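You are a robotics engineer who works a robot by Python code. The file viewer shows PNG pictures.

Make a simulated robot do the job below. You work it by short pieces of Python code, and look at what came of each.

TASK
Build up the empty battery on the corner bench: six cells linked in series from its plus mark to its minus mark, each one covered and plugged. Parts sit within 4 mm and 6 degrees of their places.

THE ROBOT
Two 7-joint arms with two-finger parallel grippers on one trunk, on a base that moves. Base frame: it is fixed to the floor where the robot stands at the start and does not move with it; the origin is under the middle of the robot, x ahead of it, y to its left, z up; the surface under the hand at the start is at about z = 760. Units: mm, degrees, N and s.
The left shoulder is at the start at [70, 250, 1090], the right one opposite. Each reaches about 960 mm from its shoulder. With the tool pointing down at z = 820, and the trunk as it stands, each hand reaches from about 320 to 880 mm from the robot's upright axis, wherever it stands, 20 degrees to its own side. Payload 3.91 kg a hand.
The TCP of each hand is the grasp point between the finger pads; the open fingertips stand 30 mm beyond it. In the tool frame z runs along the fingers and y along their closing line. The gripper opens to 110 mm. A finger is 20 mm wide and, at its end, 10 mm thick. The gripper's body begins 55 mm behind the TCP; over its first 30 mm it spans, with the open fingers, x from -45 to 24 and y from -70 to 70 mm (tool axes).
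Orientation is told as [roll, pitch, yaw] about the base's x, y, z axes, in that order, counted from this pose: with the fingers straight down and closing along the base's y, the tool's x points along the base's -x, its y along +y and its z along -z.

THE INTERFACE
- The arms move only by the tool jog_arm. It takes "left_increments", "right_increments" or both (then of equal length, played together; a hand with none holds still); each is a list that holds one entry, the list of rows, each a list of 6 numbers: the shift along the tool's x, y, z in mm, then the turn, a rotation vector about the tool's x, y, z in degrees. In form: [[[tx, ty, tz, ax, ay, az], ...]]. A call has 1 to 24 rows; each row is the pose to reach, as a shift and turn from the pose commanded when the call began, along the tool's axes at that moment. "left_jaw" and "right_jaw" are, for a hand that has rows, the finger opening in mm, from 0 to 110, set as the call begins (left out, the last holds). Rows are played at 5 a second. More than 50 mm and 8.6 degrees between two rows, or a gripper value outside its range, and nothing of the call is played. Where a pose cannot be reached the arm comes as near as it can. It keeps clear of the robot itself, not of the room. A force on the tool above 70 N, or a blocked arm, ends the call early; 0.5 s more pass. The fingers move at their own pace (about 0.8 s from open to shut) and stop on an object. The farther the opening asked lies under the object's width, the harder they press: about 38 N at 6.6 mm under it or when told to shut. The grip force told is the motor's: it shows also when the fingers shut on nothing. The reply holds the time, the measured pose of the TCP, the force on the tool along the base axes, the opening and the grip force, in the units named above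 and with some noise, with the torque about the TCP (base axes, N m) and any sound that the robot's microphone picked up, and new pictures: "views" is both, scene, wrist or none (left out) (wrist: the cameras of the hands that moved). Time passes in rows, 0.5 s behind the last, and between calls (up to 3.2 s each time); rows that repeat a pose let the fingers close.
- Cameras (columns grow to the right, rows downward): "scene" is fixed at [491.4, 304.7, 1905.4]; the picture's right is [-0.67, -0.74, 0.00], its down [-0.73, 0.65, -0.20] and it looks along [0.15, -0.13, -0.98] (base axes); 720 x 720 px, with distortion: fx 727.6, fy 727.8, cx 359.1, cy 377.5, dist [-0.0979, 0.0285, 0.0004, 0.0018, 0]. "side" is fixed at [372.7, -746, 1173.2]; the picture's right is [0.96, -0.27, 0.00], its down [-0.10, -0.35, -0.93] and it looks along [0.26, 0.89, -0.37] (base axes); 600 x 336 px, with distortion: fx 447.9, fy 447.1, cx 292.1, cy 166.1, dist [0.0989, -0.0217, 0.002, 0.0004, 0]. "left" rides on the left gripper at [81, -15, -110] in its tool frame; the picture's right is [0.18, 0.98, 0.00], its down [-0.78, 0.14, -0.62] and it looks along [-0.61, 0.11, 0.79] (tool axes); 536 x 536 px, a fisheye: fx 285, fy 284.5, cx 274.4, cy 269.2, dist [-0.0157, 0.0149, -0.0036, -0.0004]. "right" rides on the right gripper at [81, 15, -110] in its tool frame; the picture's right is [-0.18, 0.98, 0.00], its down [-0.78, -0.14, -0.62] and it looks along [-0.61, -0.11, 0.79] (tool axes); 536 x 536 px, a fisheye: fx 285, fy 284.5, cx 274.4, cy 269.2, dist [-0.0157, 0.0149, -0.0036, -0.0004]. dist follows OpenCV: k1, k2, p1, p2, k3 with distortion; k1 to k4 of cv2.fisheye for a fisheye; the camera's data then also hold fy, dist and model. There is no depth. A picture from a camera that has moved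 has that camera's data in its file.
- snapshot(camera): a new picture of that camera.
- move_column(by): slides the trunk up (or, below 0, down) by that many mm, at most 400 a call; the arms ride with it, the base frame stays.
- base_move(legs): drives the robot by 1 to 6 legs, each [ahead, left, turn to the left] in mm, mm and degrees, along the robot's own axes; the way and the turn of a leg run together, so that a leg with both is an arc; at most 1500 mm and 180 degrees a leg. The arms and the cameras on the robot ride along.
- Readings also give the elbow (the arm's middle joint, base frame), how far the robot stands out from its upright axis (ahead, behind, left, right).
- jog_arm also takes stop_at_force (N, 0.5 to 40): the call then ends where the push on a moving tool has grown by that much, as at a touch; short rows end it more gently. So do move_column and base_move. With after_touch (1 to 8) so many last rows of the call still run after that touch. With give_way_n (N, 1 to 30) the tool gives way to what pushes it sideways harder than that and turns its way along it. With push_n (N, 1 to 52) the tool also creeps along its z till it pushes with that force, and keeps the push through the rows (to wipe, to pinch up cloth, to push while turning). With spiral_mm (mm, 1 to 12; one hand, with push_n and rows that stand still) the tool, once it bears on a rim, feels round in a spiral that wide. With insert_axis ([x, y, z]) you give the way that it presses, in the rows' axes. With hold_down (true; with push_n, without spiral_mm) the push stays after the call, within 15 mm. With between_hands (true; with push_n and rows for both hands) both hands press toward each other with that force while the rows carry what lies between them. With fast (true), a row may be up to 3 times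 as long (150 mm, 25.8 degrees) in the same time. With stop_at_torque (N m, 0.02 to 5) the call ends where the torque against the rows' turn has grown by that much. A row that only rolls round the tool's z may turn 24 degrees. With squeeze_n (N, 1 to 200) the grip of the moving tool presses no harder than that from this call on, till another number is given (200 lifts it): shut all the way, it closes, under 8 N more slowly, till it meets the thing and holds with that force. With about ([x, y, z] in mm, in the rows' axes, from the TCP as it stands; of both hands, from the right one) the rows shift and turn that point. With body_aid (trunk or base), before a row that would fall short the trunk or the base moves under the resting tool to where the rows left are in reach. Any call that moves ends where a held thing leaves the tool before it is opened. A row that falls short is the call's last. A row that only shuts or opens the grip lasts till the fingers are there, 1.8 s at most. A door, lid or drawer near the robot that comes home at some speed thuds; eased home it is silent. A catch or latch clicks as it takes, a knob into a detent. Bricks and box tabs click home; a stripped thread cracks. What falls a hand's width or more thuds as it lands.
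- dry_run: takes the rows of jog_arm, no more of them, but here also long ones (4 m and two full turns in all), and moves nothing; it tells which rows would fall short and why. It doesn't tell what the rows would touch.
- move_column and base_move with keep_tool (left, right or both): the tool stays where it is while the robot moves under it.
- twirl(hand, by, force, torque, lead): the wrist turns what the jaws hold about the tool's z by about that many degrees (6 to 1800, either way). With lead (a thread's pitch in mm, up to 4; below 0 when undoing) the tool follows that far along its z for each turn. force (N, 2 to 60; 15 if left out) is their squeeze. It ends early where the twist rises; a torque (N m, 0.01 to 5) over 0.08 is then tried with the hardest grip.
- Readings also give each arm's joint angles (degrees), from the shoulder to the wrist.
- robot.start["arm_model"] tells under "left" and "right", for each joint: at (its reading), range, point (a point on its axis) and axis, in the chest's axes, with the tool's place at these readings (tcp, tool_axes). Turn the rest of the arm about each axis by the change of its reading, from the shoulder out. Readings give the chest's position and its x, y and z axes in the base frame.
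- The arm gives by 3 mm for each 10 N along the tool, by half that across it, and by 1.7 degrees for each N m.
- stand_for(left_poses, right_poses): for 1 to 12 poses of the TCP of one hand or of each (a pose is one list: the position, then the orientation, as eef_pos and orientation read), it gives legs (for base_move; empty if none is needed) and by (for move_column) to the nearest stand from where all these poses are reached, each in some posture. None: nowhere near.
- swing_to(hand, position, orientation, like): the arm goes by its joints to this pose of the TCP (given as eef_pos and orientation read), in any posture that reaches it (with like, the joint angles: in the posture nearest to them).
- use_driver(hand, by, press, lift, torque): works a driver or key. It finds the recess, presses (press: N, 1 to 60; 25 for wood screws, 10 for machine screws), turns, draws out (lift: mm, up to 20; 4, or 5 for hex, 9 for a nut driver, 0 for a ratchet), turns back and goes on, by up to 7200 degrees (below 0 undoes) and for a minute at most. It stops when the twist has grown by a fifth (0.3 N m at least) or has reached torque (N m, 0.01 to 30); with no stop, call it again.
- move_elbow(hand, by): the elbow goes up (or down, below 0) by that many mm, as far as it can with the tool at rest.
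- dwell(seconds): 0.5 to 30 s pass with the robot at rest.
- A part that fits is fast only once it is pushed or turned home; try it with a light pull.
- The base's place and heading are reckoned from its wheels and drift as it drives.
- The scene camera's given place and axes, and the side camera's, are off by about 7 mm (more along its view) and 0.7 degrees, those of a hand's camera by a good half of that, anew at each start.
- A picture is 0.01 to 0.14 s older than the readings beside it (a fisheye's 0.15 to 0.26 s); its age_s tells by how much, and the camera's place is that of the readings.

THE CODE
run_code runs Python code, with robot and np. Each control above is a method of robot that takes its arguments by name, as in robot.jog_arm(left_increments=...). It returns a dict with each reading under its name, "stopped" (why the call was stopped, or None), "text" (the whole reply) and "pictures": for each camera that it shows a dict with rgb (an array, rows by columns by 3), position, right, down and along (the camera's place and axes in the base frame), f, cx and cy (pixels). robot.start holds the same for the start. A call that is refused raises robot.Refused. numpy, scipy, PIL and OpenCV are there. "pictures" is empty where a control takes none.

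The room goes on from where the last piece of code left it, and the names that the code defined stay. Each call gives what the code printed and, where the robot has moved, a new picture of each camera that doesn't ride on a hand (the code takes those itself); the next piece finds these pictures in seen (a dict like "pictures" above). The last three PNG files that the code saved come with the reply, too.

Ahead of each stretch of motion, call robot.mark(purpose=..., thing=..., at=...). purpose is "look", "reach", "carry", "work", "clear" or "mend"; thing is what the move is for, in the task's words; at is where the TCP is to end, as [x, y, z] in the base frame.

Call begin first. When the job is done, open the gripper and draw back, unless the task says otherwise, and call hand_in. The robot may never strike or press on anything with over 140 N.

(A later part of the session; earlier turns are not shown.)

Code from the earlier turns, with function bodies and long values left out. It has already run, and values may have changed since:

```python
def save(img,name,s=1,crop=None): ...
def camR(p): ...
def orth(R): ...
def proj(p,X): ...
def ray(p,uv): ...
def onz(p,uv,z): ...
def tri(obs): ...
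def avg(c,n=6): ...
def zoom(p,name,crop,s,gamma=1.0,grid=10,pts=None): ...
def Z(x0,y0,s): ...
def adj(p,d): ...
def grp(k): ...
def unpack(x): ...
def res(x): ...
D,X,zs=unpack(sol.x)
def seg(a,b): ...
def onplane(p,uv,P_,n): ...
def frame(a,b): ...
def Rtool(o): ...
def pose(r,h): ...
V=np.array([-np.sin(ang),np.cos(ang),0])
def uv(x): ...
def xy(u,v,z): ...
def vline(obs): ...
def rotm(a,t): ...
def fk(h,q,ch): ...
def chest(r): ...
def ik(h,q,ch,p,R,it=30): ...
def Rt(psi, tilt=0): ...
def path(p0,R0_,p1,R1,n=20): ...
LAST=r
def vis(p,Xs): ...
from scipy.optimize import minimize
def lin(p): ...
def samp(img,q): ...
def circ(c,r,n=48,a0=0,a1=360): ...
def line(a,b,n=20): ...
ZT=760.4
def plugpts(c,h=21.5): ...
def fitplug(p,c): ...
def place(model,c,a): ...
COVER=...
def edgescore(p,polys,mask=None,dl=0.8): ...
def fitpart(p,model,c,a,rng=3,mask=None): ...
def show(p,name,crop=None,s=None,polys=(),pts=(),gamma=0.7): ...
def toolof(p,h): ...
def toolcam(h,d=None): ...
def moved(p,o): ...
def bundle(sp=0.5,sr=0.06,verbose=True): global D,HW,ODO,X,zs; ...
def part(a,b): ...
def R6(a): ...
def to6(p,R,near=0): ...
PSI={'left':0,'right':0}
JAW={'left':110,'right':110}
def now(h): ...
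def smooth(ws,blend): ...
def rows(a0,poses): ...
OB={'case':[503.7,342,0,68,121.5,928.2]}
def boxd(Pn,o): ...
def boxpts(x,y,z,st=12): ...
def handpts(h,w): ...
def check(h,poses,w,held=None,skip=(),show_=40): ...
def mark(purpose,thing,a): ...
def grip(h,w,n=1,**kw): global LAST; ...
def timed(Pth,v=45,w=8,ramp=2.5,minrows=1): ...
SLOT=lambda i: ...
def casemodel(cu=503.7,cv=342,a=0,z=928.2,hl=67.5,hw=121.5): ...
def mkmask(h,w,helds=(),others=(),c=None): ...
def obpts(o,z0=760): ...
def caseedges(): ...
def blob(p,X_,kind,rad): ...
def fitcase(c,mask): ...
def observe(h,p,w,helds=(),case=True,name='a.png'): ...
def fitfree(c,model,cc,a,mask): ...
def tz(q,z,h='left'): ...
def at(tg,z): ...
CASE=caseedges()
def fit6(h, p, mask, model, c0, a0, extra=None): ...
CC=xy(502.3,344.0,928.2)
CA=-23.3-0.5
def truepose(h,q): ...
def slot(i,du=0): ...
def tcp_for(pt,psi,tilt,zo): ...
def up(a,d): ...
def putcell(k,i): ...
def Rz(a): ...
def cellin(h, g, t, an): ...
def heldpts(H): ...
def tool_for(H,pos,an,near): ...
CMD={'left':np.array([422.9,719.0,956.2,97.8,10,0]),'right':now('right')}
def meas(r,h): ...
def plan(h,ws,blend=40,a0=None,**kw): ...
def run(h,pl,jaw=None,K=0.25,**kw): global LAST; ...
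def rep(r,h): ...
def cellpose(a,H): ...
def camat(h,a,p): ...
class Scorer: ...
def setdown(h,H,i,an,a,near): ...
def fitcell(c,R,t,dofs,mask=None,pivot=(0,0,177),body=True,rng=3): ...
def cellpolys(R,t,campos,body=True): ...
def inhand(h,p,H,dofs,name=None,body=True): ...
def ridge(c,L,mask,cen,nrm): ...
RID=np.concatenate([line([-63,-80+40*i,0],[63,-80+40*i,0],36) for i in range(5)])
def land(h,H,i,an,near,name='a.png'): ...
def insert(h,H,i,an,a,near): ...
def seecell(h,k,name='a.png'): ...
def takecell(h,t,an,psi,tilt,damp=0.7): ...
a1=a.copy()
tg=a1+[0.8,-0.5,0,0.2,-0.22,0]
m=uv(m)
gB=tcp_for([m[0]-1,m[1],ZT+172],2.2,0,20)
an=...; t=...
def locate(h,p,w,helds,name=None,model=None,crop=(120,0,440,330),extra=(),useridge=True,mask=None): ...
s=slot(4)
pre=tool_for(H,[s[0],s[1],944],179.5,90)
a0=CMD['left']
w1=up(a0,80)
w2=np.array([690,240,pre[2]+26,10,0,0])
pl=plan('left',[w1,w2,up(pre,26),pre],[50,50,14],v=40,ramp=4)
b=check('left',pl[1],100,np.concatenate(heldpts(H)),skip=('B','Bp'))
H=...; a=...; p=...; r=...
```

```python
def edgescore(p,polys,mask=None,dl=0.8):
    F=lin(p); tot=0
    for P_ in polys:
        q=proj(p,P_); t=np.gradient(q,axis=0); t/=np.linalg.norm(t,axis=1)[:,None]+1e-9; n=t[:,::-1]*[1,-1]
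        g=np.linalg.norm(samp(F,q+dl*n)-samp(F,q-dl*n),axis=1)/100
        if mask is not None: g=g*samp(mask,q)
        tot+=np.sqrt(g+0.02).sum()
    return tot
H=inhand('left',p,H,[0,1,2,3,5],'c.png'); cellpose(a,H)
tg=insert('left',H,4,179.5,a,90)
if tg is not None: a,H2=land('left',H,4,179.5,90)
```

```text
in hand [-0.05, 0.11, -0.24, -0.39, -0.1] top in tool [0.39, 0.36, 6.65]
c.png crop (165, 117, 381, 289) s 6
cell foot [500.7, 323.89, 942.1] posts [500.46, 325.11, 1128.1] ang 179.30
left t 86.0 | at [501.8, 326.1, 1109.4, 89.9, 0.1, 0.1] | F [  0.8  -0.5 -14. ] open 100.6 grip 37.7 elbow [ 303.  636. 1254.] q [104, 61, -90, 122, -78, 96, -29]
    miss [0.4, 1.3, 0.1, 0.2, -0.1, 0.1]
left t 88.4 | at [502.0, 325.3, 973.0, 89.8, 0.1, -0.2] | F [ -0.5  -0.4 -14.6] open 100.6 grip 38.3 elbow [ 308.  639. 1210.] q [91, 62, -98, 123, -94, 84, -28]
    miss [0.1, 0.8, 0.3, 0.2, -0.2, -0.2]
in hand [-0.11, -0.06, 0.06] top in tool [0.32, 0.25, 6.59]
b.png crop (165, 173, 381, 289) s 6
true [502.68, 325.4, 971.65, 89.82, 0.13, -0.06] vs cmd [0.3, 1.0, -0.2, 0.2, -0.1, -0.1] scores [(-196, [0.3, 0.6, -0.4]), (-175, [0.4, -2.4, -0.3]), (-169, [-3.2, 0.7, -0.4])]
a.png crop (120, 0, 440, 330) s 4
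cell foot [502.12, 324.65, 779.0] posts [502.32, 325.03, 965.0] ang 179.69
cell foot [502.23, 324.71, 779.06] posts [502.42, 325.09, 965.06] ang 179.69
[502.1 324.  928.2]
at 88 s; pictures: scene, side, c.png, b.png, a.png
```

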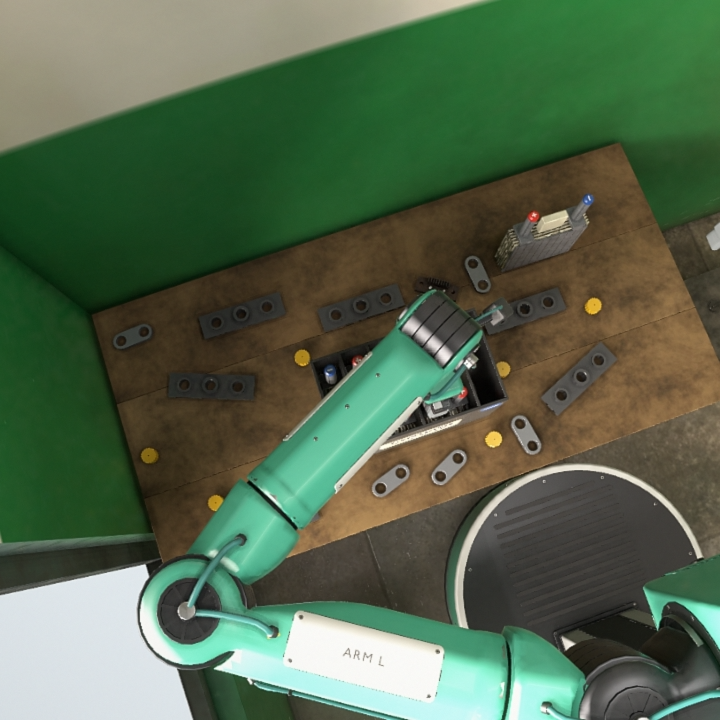

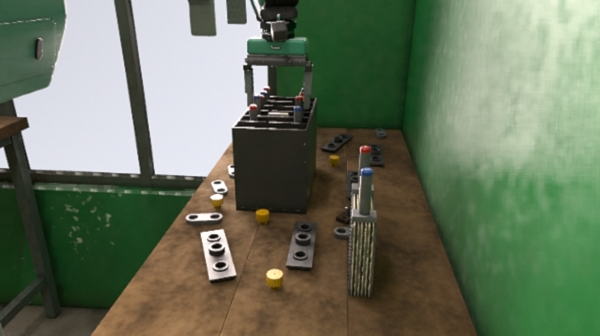

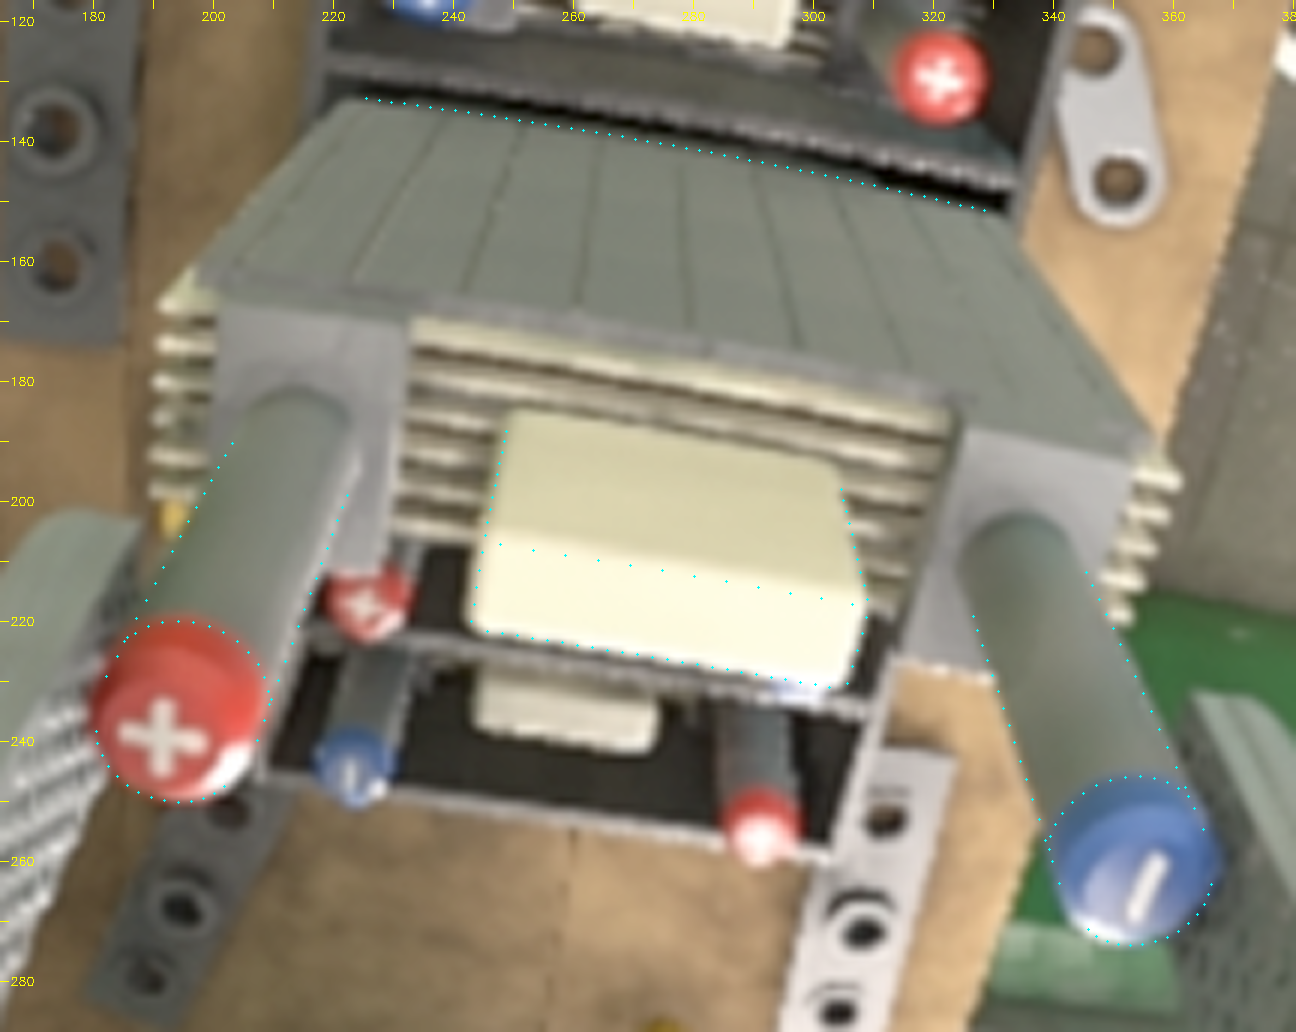

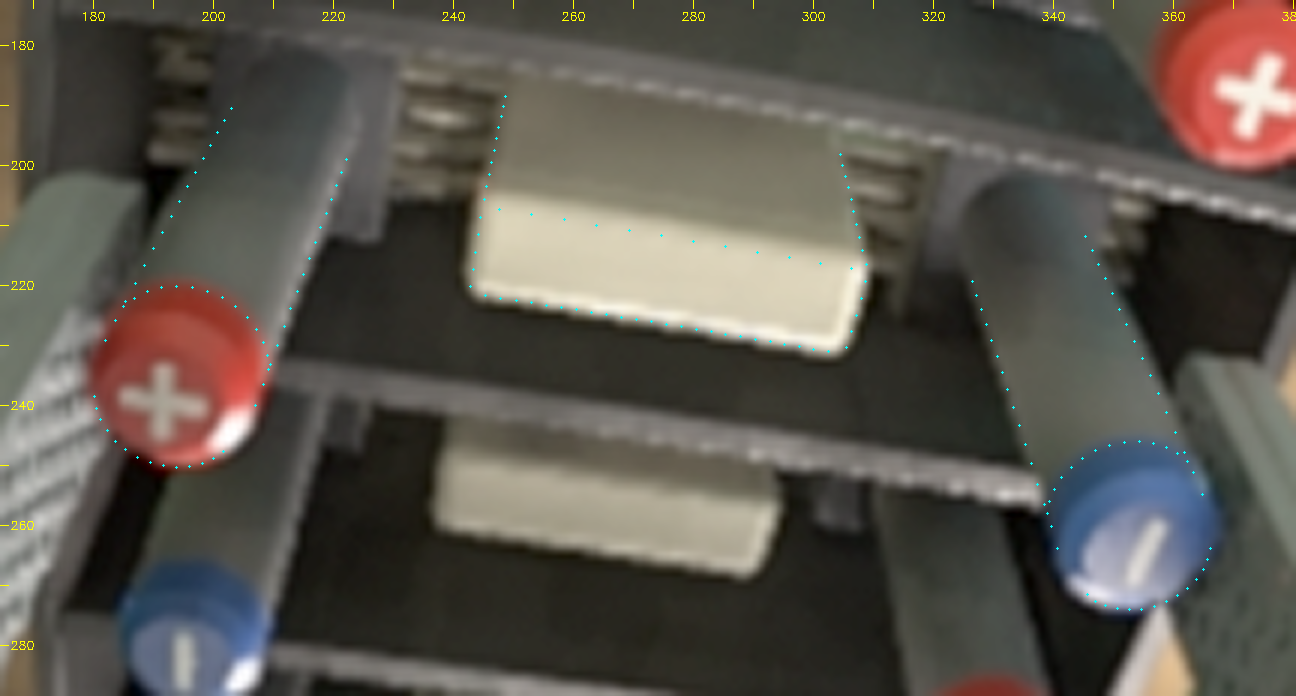

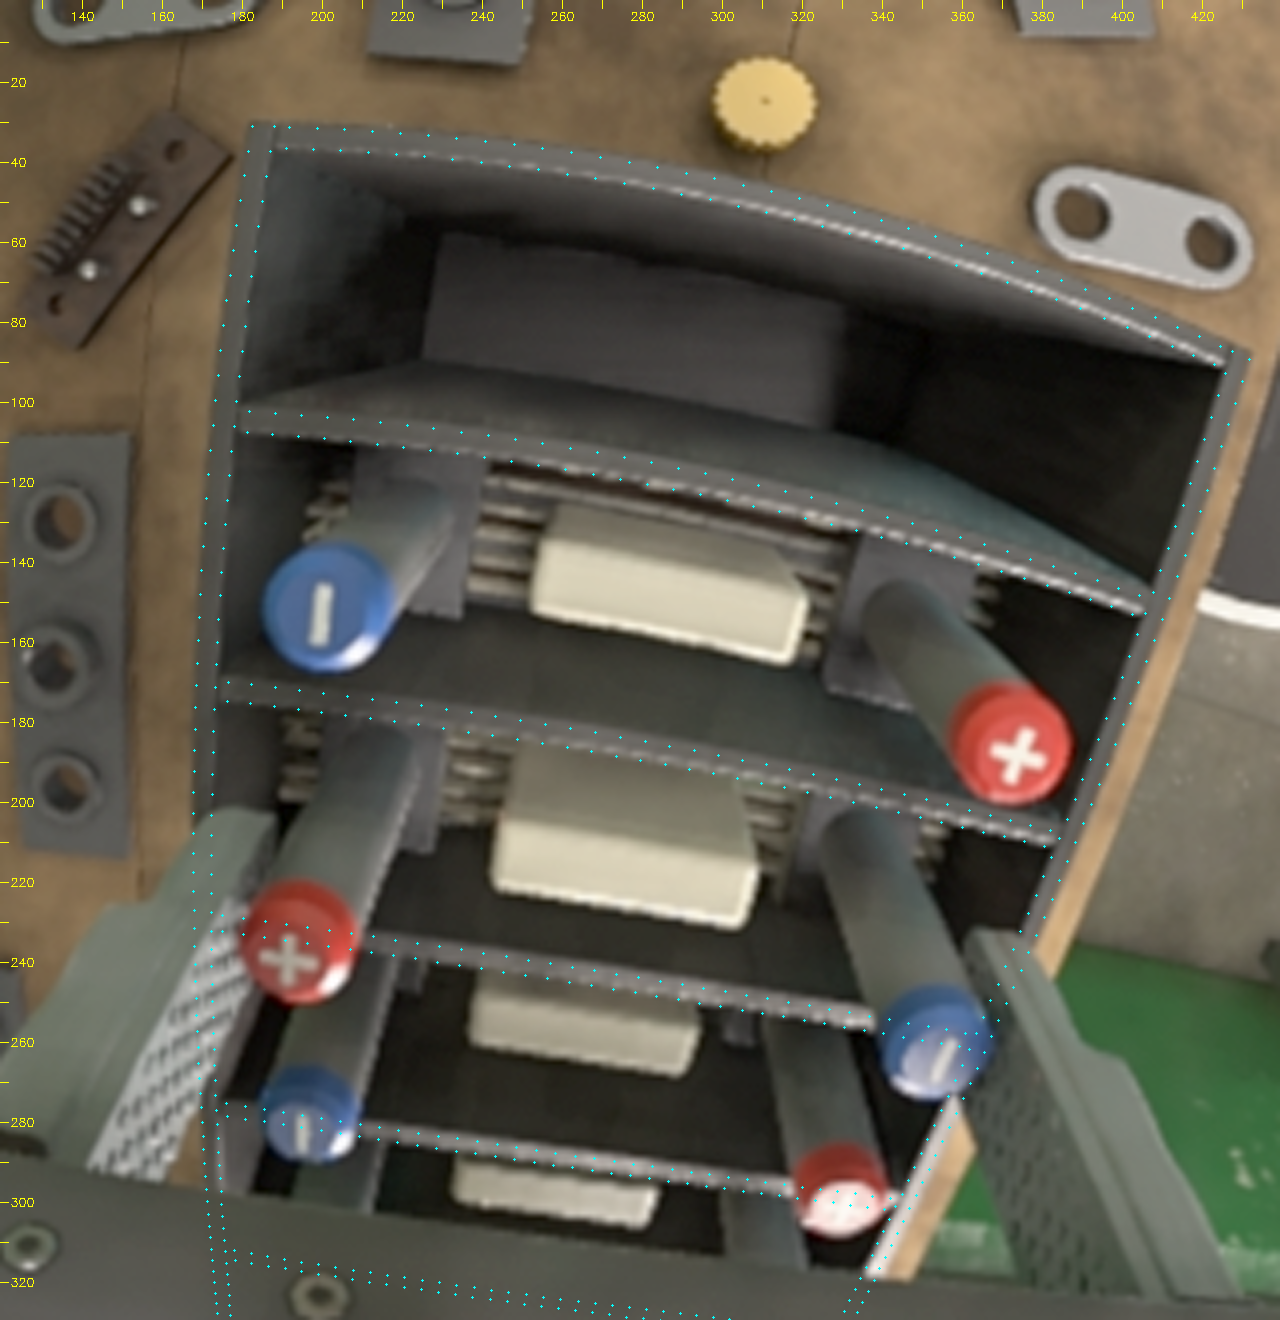

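```python
r=setdown('left',H,4,179.5,a,90)
putcell('B',4)
def where(k):
    m,an=part(k+'a',k+'b'); return uv(m)[:2],an+23.3
for k in ['K%d'%i for i in range(1,7)]+['L%d'%i for i in range(1,6)]: print(k,*where(k))
for k in ['G%d'%i for i in range(1,7)]: print(k,uv(X[k]))
m,an=where('K5'); gK=tcp_for([*m,ZT+10.5],an+270,0,30)
a0=CMD['left']; w1=up(a0,55); w2=np.array([585,560,1010,135,0,0])
plL=plan('left',[w1,w2,up(gK,100),up(gK,40)],[30,70,40])
b=check('left',np.r_[plL[1][2:],[gK]],60)
m,an=part('Ar','Ab'); m=uv(m); gA=tcp_for([m[0],m[1],ZT+172],an+23.3+90,0,20)
CMD['right']=meas(LAST,'right'); print(CMD['right'],gA)
plR=plan('right',[up(gA,100),up(gA,50)],45)
b=check('right',np.r_[plR[1],[gA]],110)
```

```text
left t 90.4 | at [501.8, 324.1, 962.1, 89.5, 0.2, 0.0] | F [ -0.8  -0.  -11. ] open 100.6 grip 38.3 elbow [ 309.  638. 1204.] q [90, 62, -98, 123, -95, 83, -28]
    ["stopped in row 8 (left hand): the force on the tool changed by as much as was asked; the commanded pose now lies on the row's line, as far along as the tool got"]
    miss [-0.7, -0.4, 7.5, -0.2, 0.0, 0.1]
true [503.24, 324.03, 961.23, 89.48, 0.24, 0.03] vs cmd [0.6, -0.5, -1.3, -0.2, 0.1, 0.1] scores [(-193, [1.0, -0.3, -1.3]), (-168, [-2.4, -0.2, -1.4]), (-162, [2.9, -0.5, 1.6])]
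a.png crop (120, 0, 440, 330) s 4
cell foot [502.98, 323.66, 768.58] posts [502.89, 323.67, 954.58] ang 179.35
[502.1 324.  928.2]
K1 [442.4  59.1] -66.90662219518973
K2 [576.  105.1] -89.79153199903499
K3 [666.1 356.1] -89.95406614836973
K4 [716.2 544.5] -90.81568521370976
K5 [619.4 625.6] -110.55145031458518
K6 [381.4 595. ] -87.00884916354106
L1 [384.8 174.1] 189.2182624081104
L2 [376.2 308.4] -63.506927629098485
L3 [386.2 402.2] -71.91712397323087
L4 [659.4 154. ] 183.1986560270178
L5 [740.9 726.7] -84.70837100535094
G1 [546.3  -5.3 781.4]
G2 [495.  175.9 781.4]
G3 [394.5 228.5 781.4]
G4 [615.1 472.2 781.4]
G5 [542.7 749.9 781.4]
G6 [438.6 669.8 781.4]
left 14 rows; ik err 0.0 q end [  75.   64. -102.   71.  -88.   64.  -14.] j6 max 88 j7 -29..-12 elbow [ 287.  646. 1153.]
  near: {'fing/table': 10, 'fing/Dp': 28, 'fing/Fp': 29, 'fing/Ep': 30, 'fing/Bp': 32, 'elbow/left': 37}
[ 510.2  -84.4 1159.9   -0.4   -0.     0.1] [668.4  52.4 952.4  -0.2   0.    0. ]
right 11 rows; ik err 0.0 q end [  82.   12.  -87.   76.  -98.   89. -116.] j6 max 106 j7 -116..-101 elbow [ 487. -270. 1150.]
  near: {'fing/Ap': 3}
at 90 s; pictures: scene, side, a.png
```

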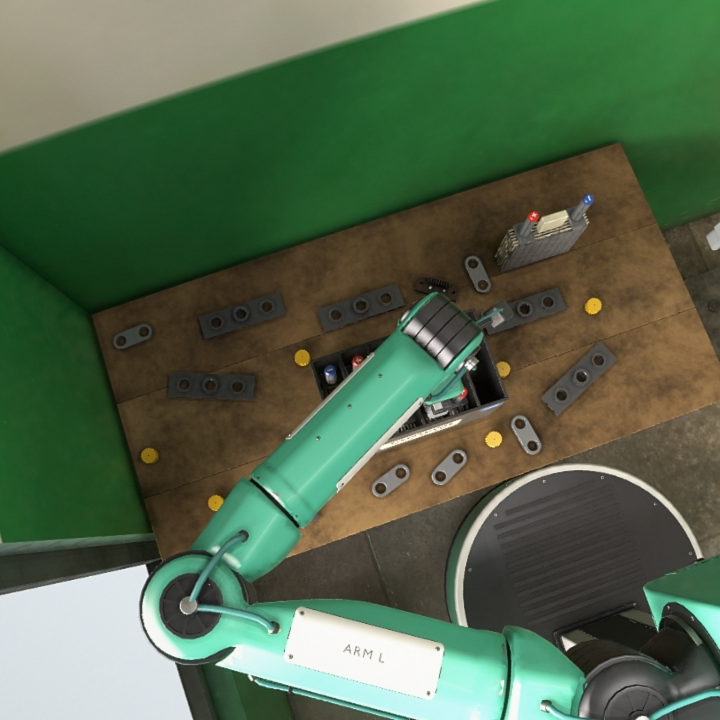

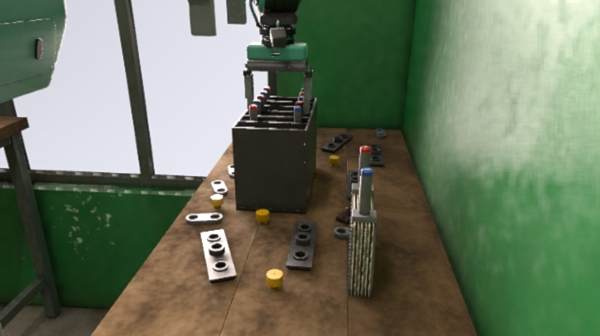

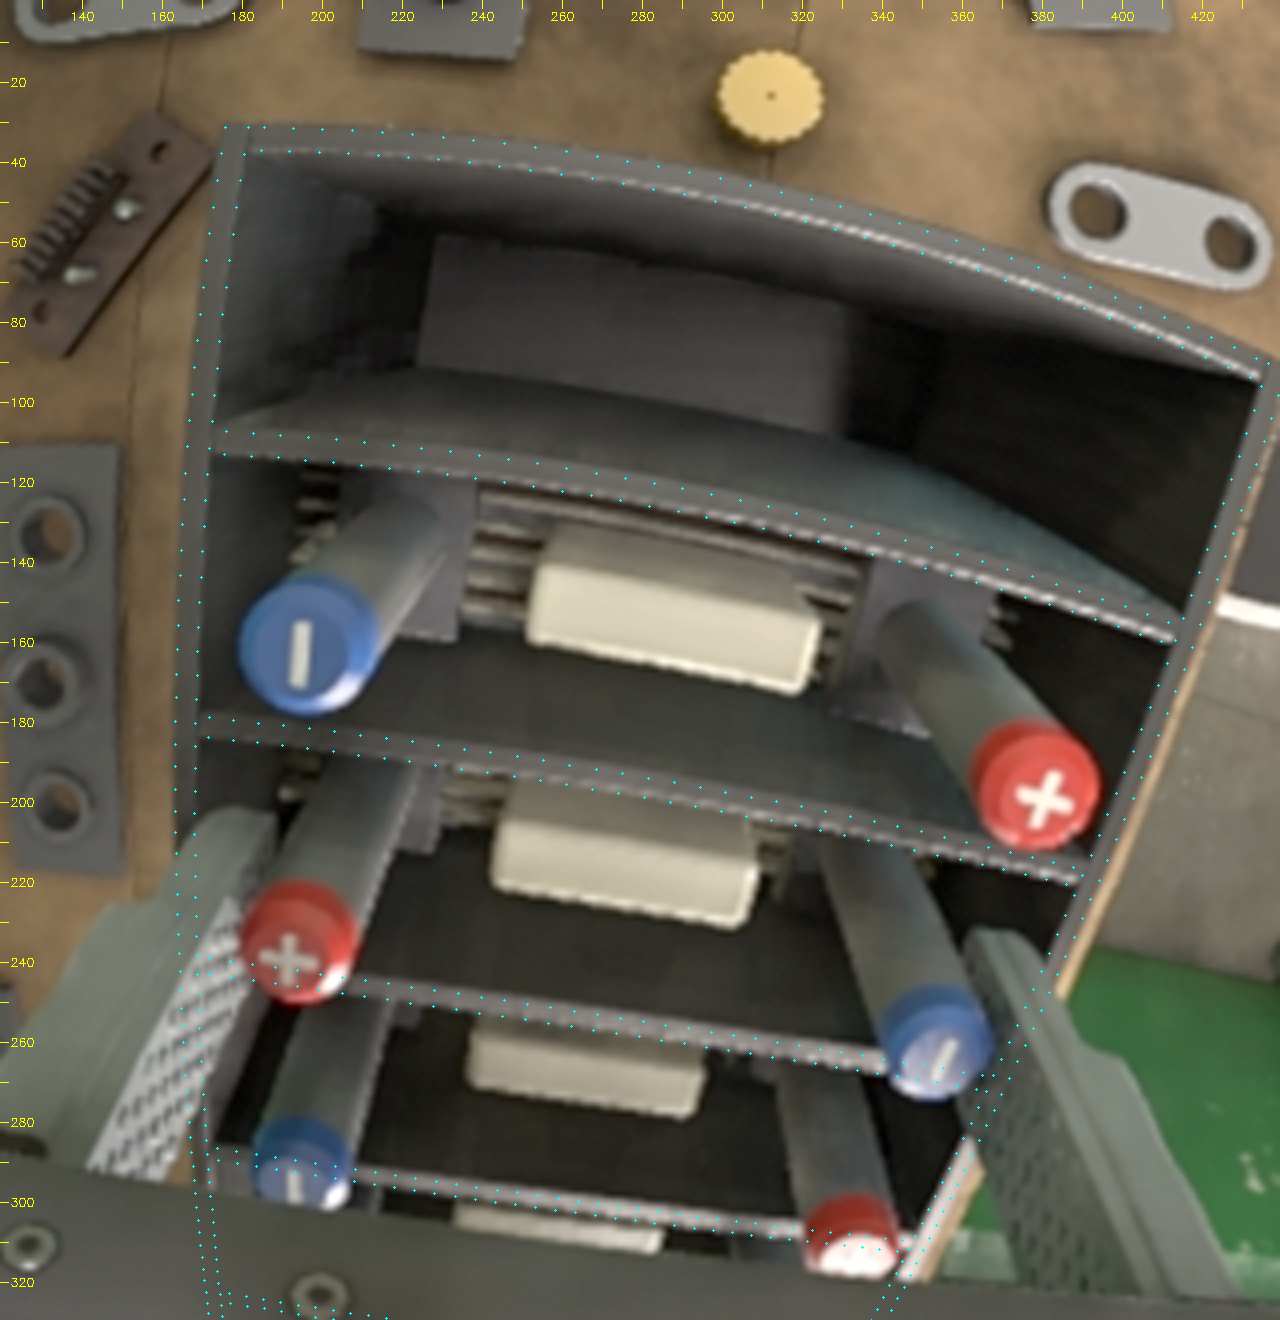

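```python
def run2(plL,plR,jawL=None,jawR=None,delayR=0,delayL=0,K=0.25):
    global LAST
    Ps={'left':np.r_[np.tile(plL[0],(delayL,1)),plL[1]],'right':np.r_[np.tile(plR[0],(delayR,1)),plR[1]]}; n=max(len(v) for v in Ps.values()); assert n<=24
    k={}
    for h,pl_,j in(('left',plL,jawL),('right',plR,jawR)):
        P_=np.r_[Ps[h],np.tile(Ps[h][-1],(n-len(Ps[h]),1))]; k[h+'_increments']=[rows(pl_[0],P_)]
        if j is not None: k[h+'_jaw']=j; JAW[h]=j
    r=robot.jog_arm(**k); LAST=r
    for h,pl_ in(('left',plL),('right',plR)):
        PSI[h]=Ps[h][-1][3]; rep(r,h); t_=Ps[h][-1]+CMD[h]-pl_[0]; e=meas(r,h)-t_; print('    miss',e.round(1).tolist()); CMD[h]=meas(r,h) if r['stopped'] else t_+K*e
    return r
mark('clear','cell',w1); r=grip('left',110)
mark('reach','cell',gA); r=run2(plL,plR,delayR=3)
t,an=seecell('right','A','a.png')
p=avg('left',8); c=adj(p,D['left']); m,an5=where('K5'); m2,a2=fitpart(c,COVER,xy(*m,ZT),an5-23.3,3,mkmask('left',110)); print(uv(m2),a2+23.3)
show(c,'b.png',polys=place(COVER,m2,a2),gamma=0.55)
zoom(p,'c.png',(150,130,400,250),6,0.5,10)
```

```text
left t 91.8 | at [502.7, 324.8, 961.2, 89.4, 0.3, 0.0] | F [-0.1 -0.   0.1] open 110.2 grip 0.1 elbow [ 309.  638. 1204.] q [89, 62, -98, 123, -95, 83, -28]
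    ['left_mean force: [-0.16, -0.01, -0.92]']
left t 95.8 | at [619.0, 625.5, 842.7, 159.2, 0.1, 0.2] | F [-0.4 -0.1  0.3] open 110.2 grip 0.0 elbow [ 271.  655. 1167.] q [77, 67, -98, 75, -90, 69, -12]
    miss [-0.4, -0.4, 1.4, -0.2, 0.2, 0.2]
right t 95.8 | at [667.3, 50.3, 1003.7, -0.5, -0.1, 0.0] | F [-0.1  0.7 -0.3] open 110.2 grip 0.1 elbow [ 486. -277. 1199.] q [89, 13, -90, 79, -91, 89, -114]
    miss [-1.6, -1.7, 1.0, -0.2, -0.0, 0.0]
A at [668.06, 50.77, 762.29] ang -90.55 shift [1.64, -0.32, 1.89, -0.33] now-cmd [-0.7, -1.7, 1.0, -0.2, -0.1, 0.0]
a.png crop (183, 116, 359, 251) s 7
[618.4 625.5 760.4] -110.54299232561296
b.png crop (164, 146, 388, 254) s 5
at 96 s; pictures: scene, side, a.png, b.png, c.png
```

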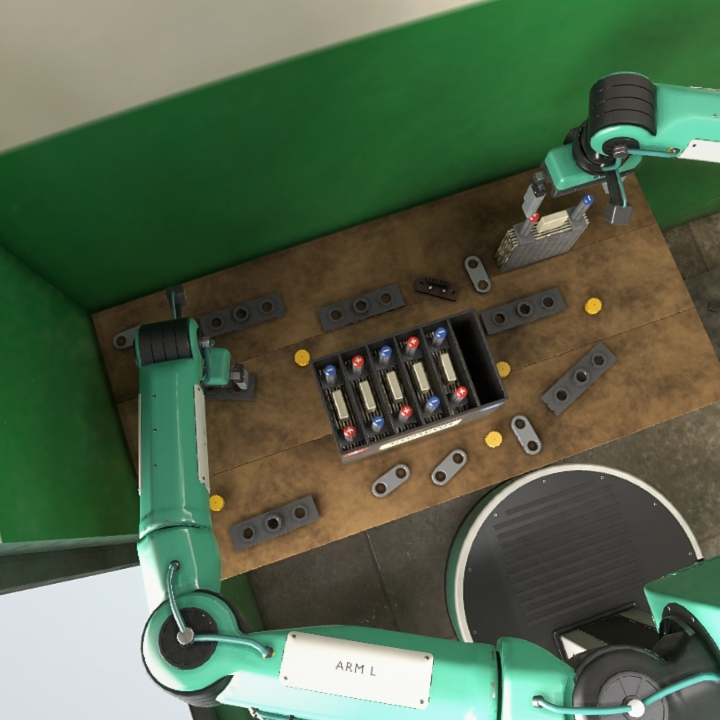

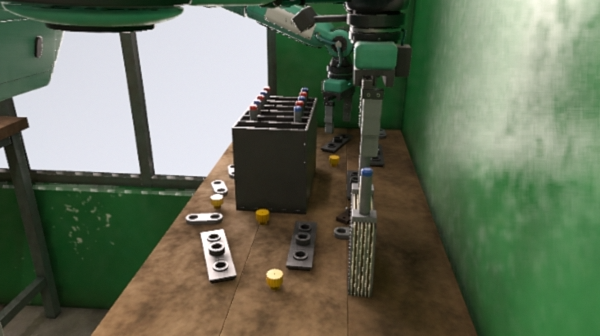

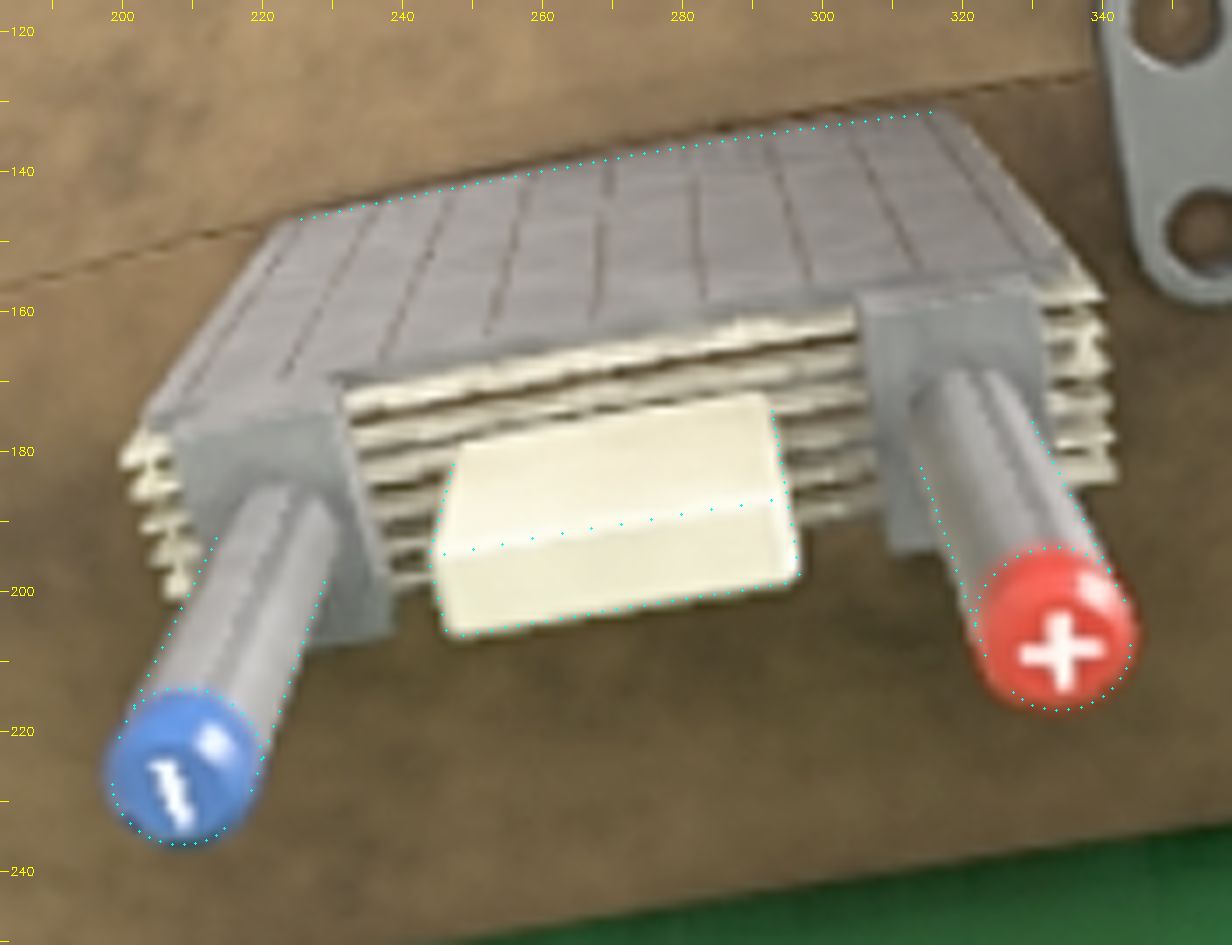

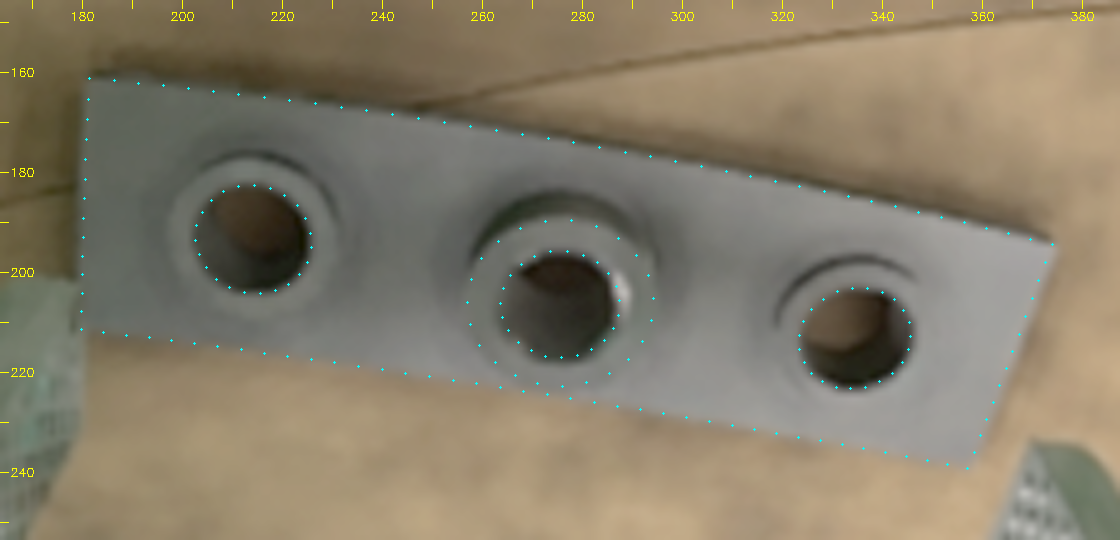

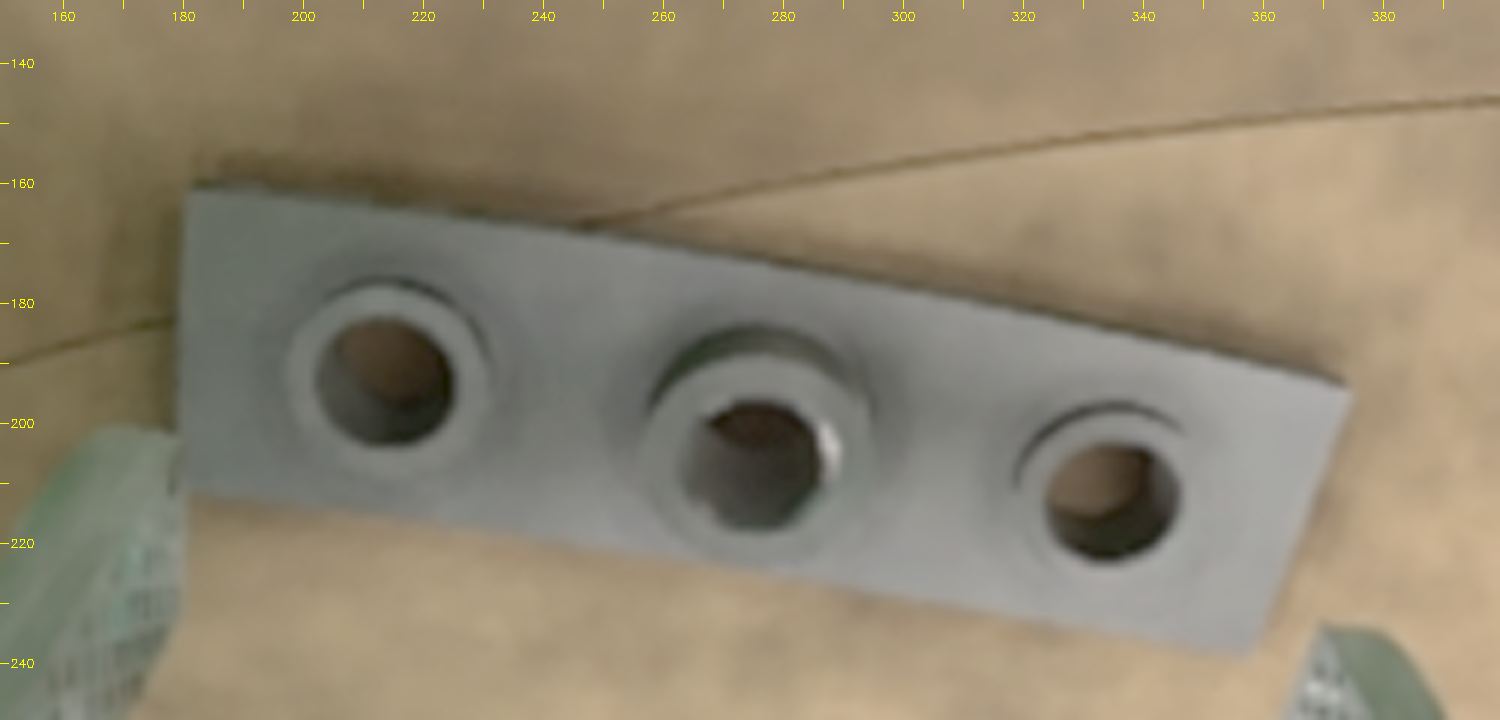

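```python
t[2]=ZT+1; H=takecell('right',t,an,-0.5,0)
s=slot(6); pre=tool_for(H,[s[0],s[1],944],179.5,-90)
a0=CMD['right']; w1=up(a0,80); w2=np.array([600,120,pre[2]+26,-45,0,0])
pl=plan('right',[w1,w2,up(pre,26),pre],[60,60,14],v=40,ramp=4)
b=check('right',pl[1],100,np.concatenate(heldpts(H)),skip=('A','Ap'))
if min(d for k,d in b.items() if k[1]!='table')>7 and 99<LAST['right_opening']<102:
    mark('carry','cell',up(pre,-176)); r=run('right',pl)
    p=avg('right',6); H=inhand('right',p,H,[0,1,2,3,5],'a.png'); a,q=locate('right',p,100,heldpts(H),'b.png'); cellpose(a,H); print(s)
```

```text
right t 96.8 | at [668.9, 51.1, 954.6, -0.4, -0.1, 0.2] | F [-0.4  0.1  0. ] open 110.2 grip 0.1 elbow [ 488. -279. 1176.] q [85, 13, -92, 78, -94, 86, -115]
    miss [-0.4, -1.2, 1.4, -0.1, -0.0, 0.1]
right t 97.8 | at [669.1, 52.2, 953.7, -0.5, -0.1, 0.2] | F [1.2 1.3 0.4] open 100.7 grip 38.3 elbow [ 487. -275. 1177.] q [85, 13, -92, 78, -94, 86, -115]
    ['right_mean force: [1.13, 0.15, 0.22]']
in hand [0.04, -0.75, 0.26, 0.13] top in tool [0.75, -0.04, 5.74]
c.png crop (162, 122, 377, 295) s 6
right 19 rows; ik err 0.0 q end [103.  -9. -86.  81. -78.  94.   0.] j6 max 99 j7 -116..0 elbow [ 480. -126. 1298.]
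  near: {'held/table': 5, 'held/Cp': 15, 'held/case': 16}
right t 102.6 | at [499.7, 242.2, 1137.3, -90.1, 0.0, 0.1] | F [  0.4  -0.1 -14.3] open 100.7 grip 38.4 elbow [ 476. -131. 1300.] q [103, -8, -86, 82, -78, 93, 1]
    miss [-1.1, -0.7, 0.8, 0.4, -0.0, 0.1]
in hand [0.63, 0.58, -5.83, -0.17, 0.11] top in tool [0.15, -0.67, 11.58]
a.png crop (164, 121, 373, 290) s 6
true [502.44, 245.2, 1134.52, -90.16, 0.09, 0.07] vs cmd [1.3, 2.1, -1.4, 0.3, 0.1, 0.1] scores [(-366, [1.7, 2.4, -1.7]), (-366, [1.7, 2.4, -1.7]), (-342, [0.9, 1.6, 1.3])]
b.png crop (120, 0, 440, 330) s 4
cell foot [501.53, 245.6, 936.94] posts [501.76, 245.33, 1122.94] ang 180.03
[501.4 244.  928.2]
at 103 s; pictures: scene, side, c.png, a.png, b.png
```

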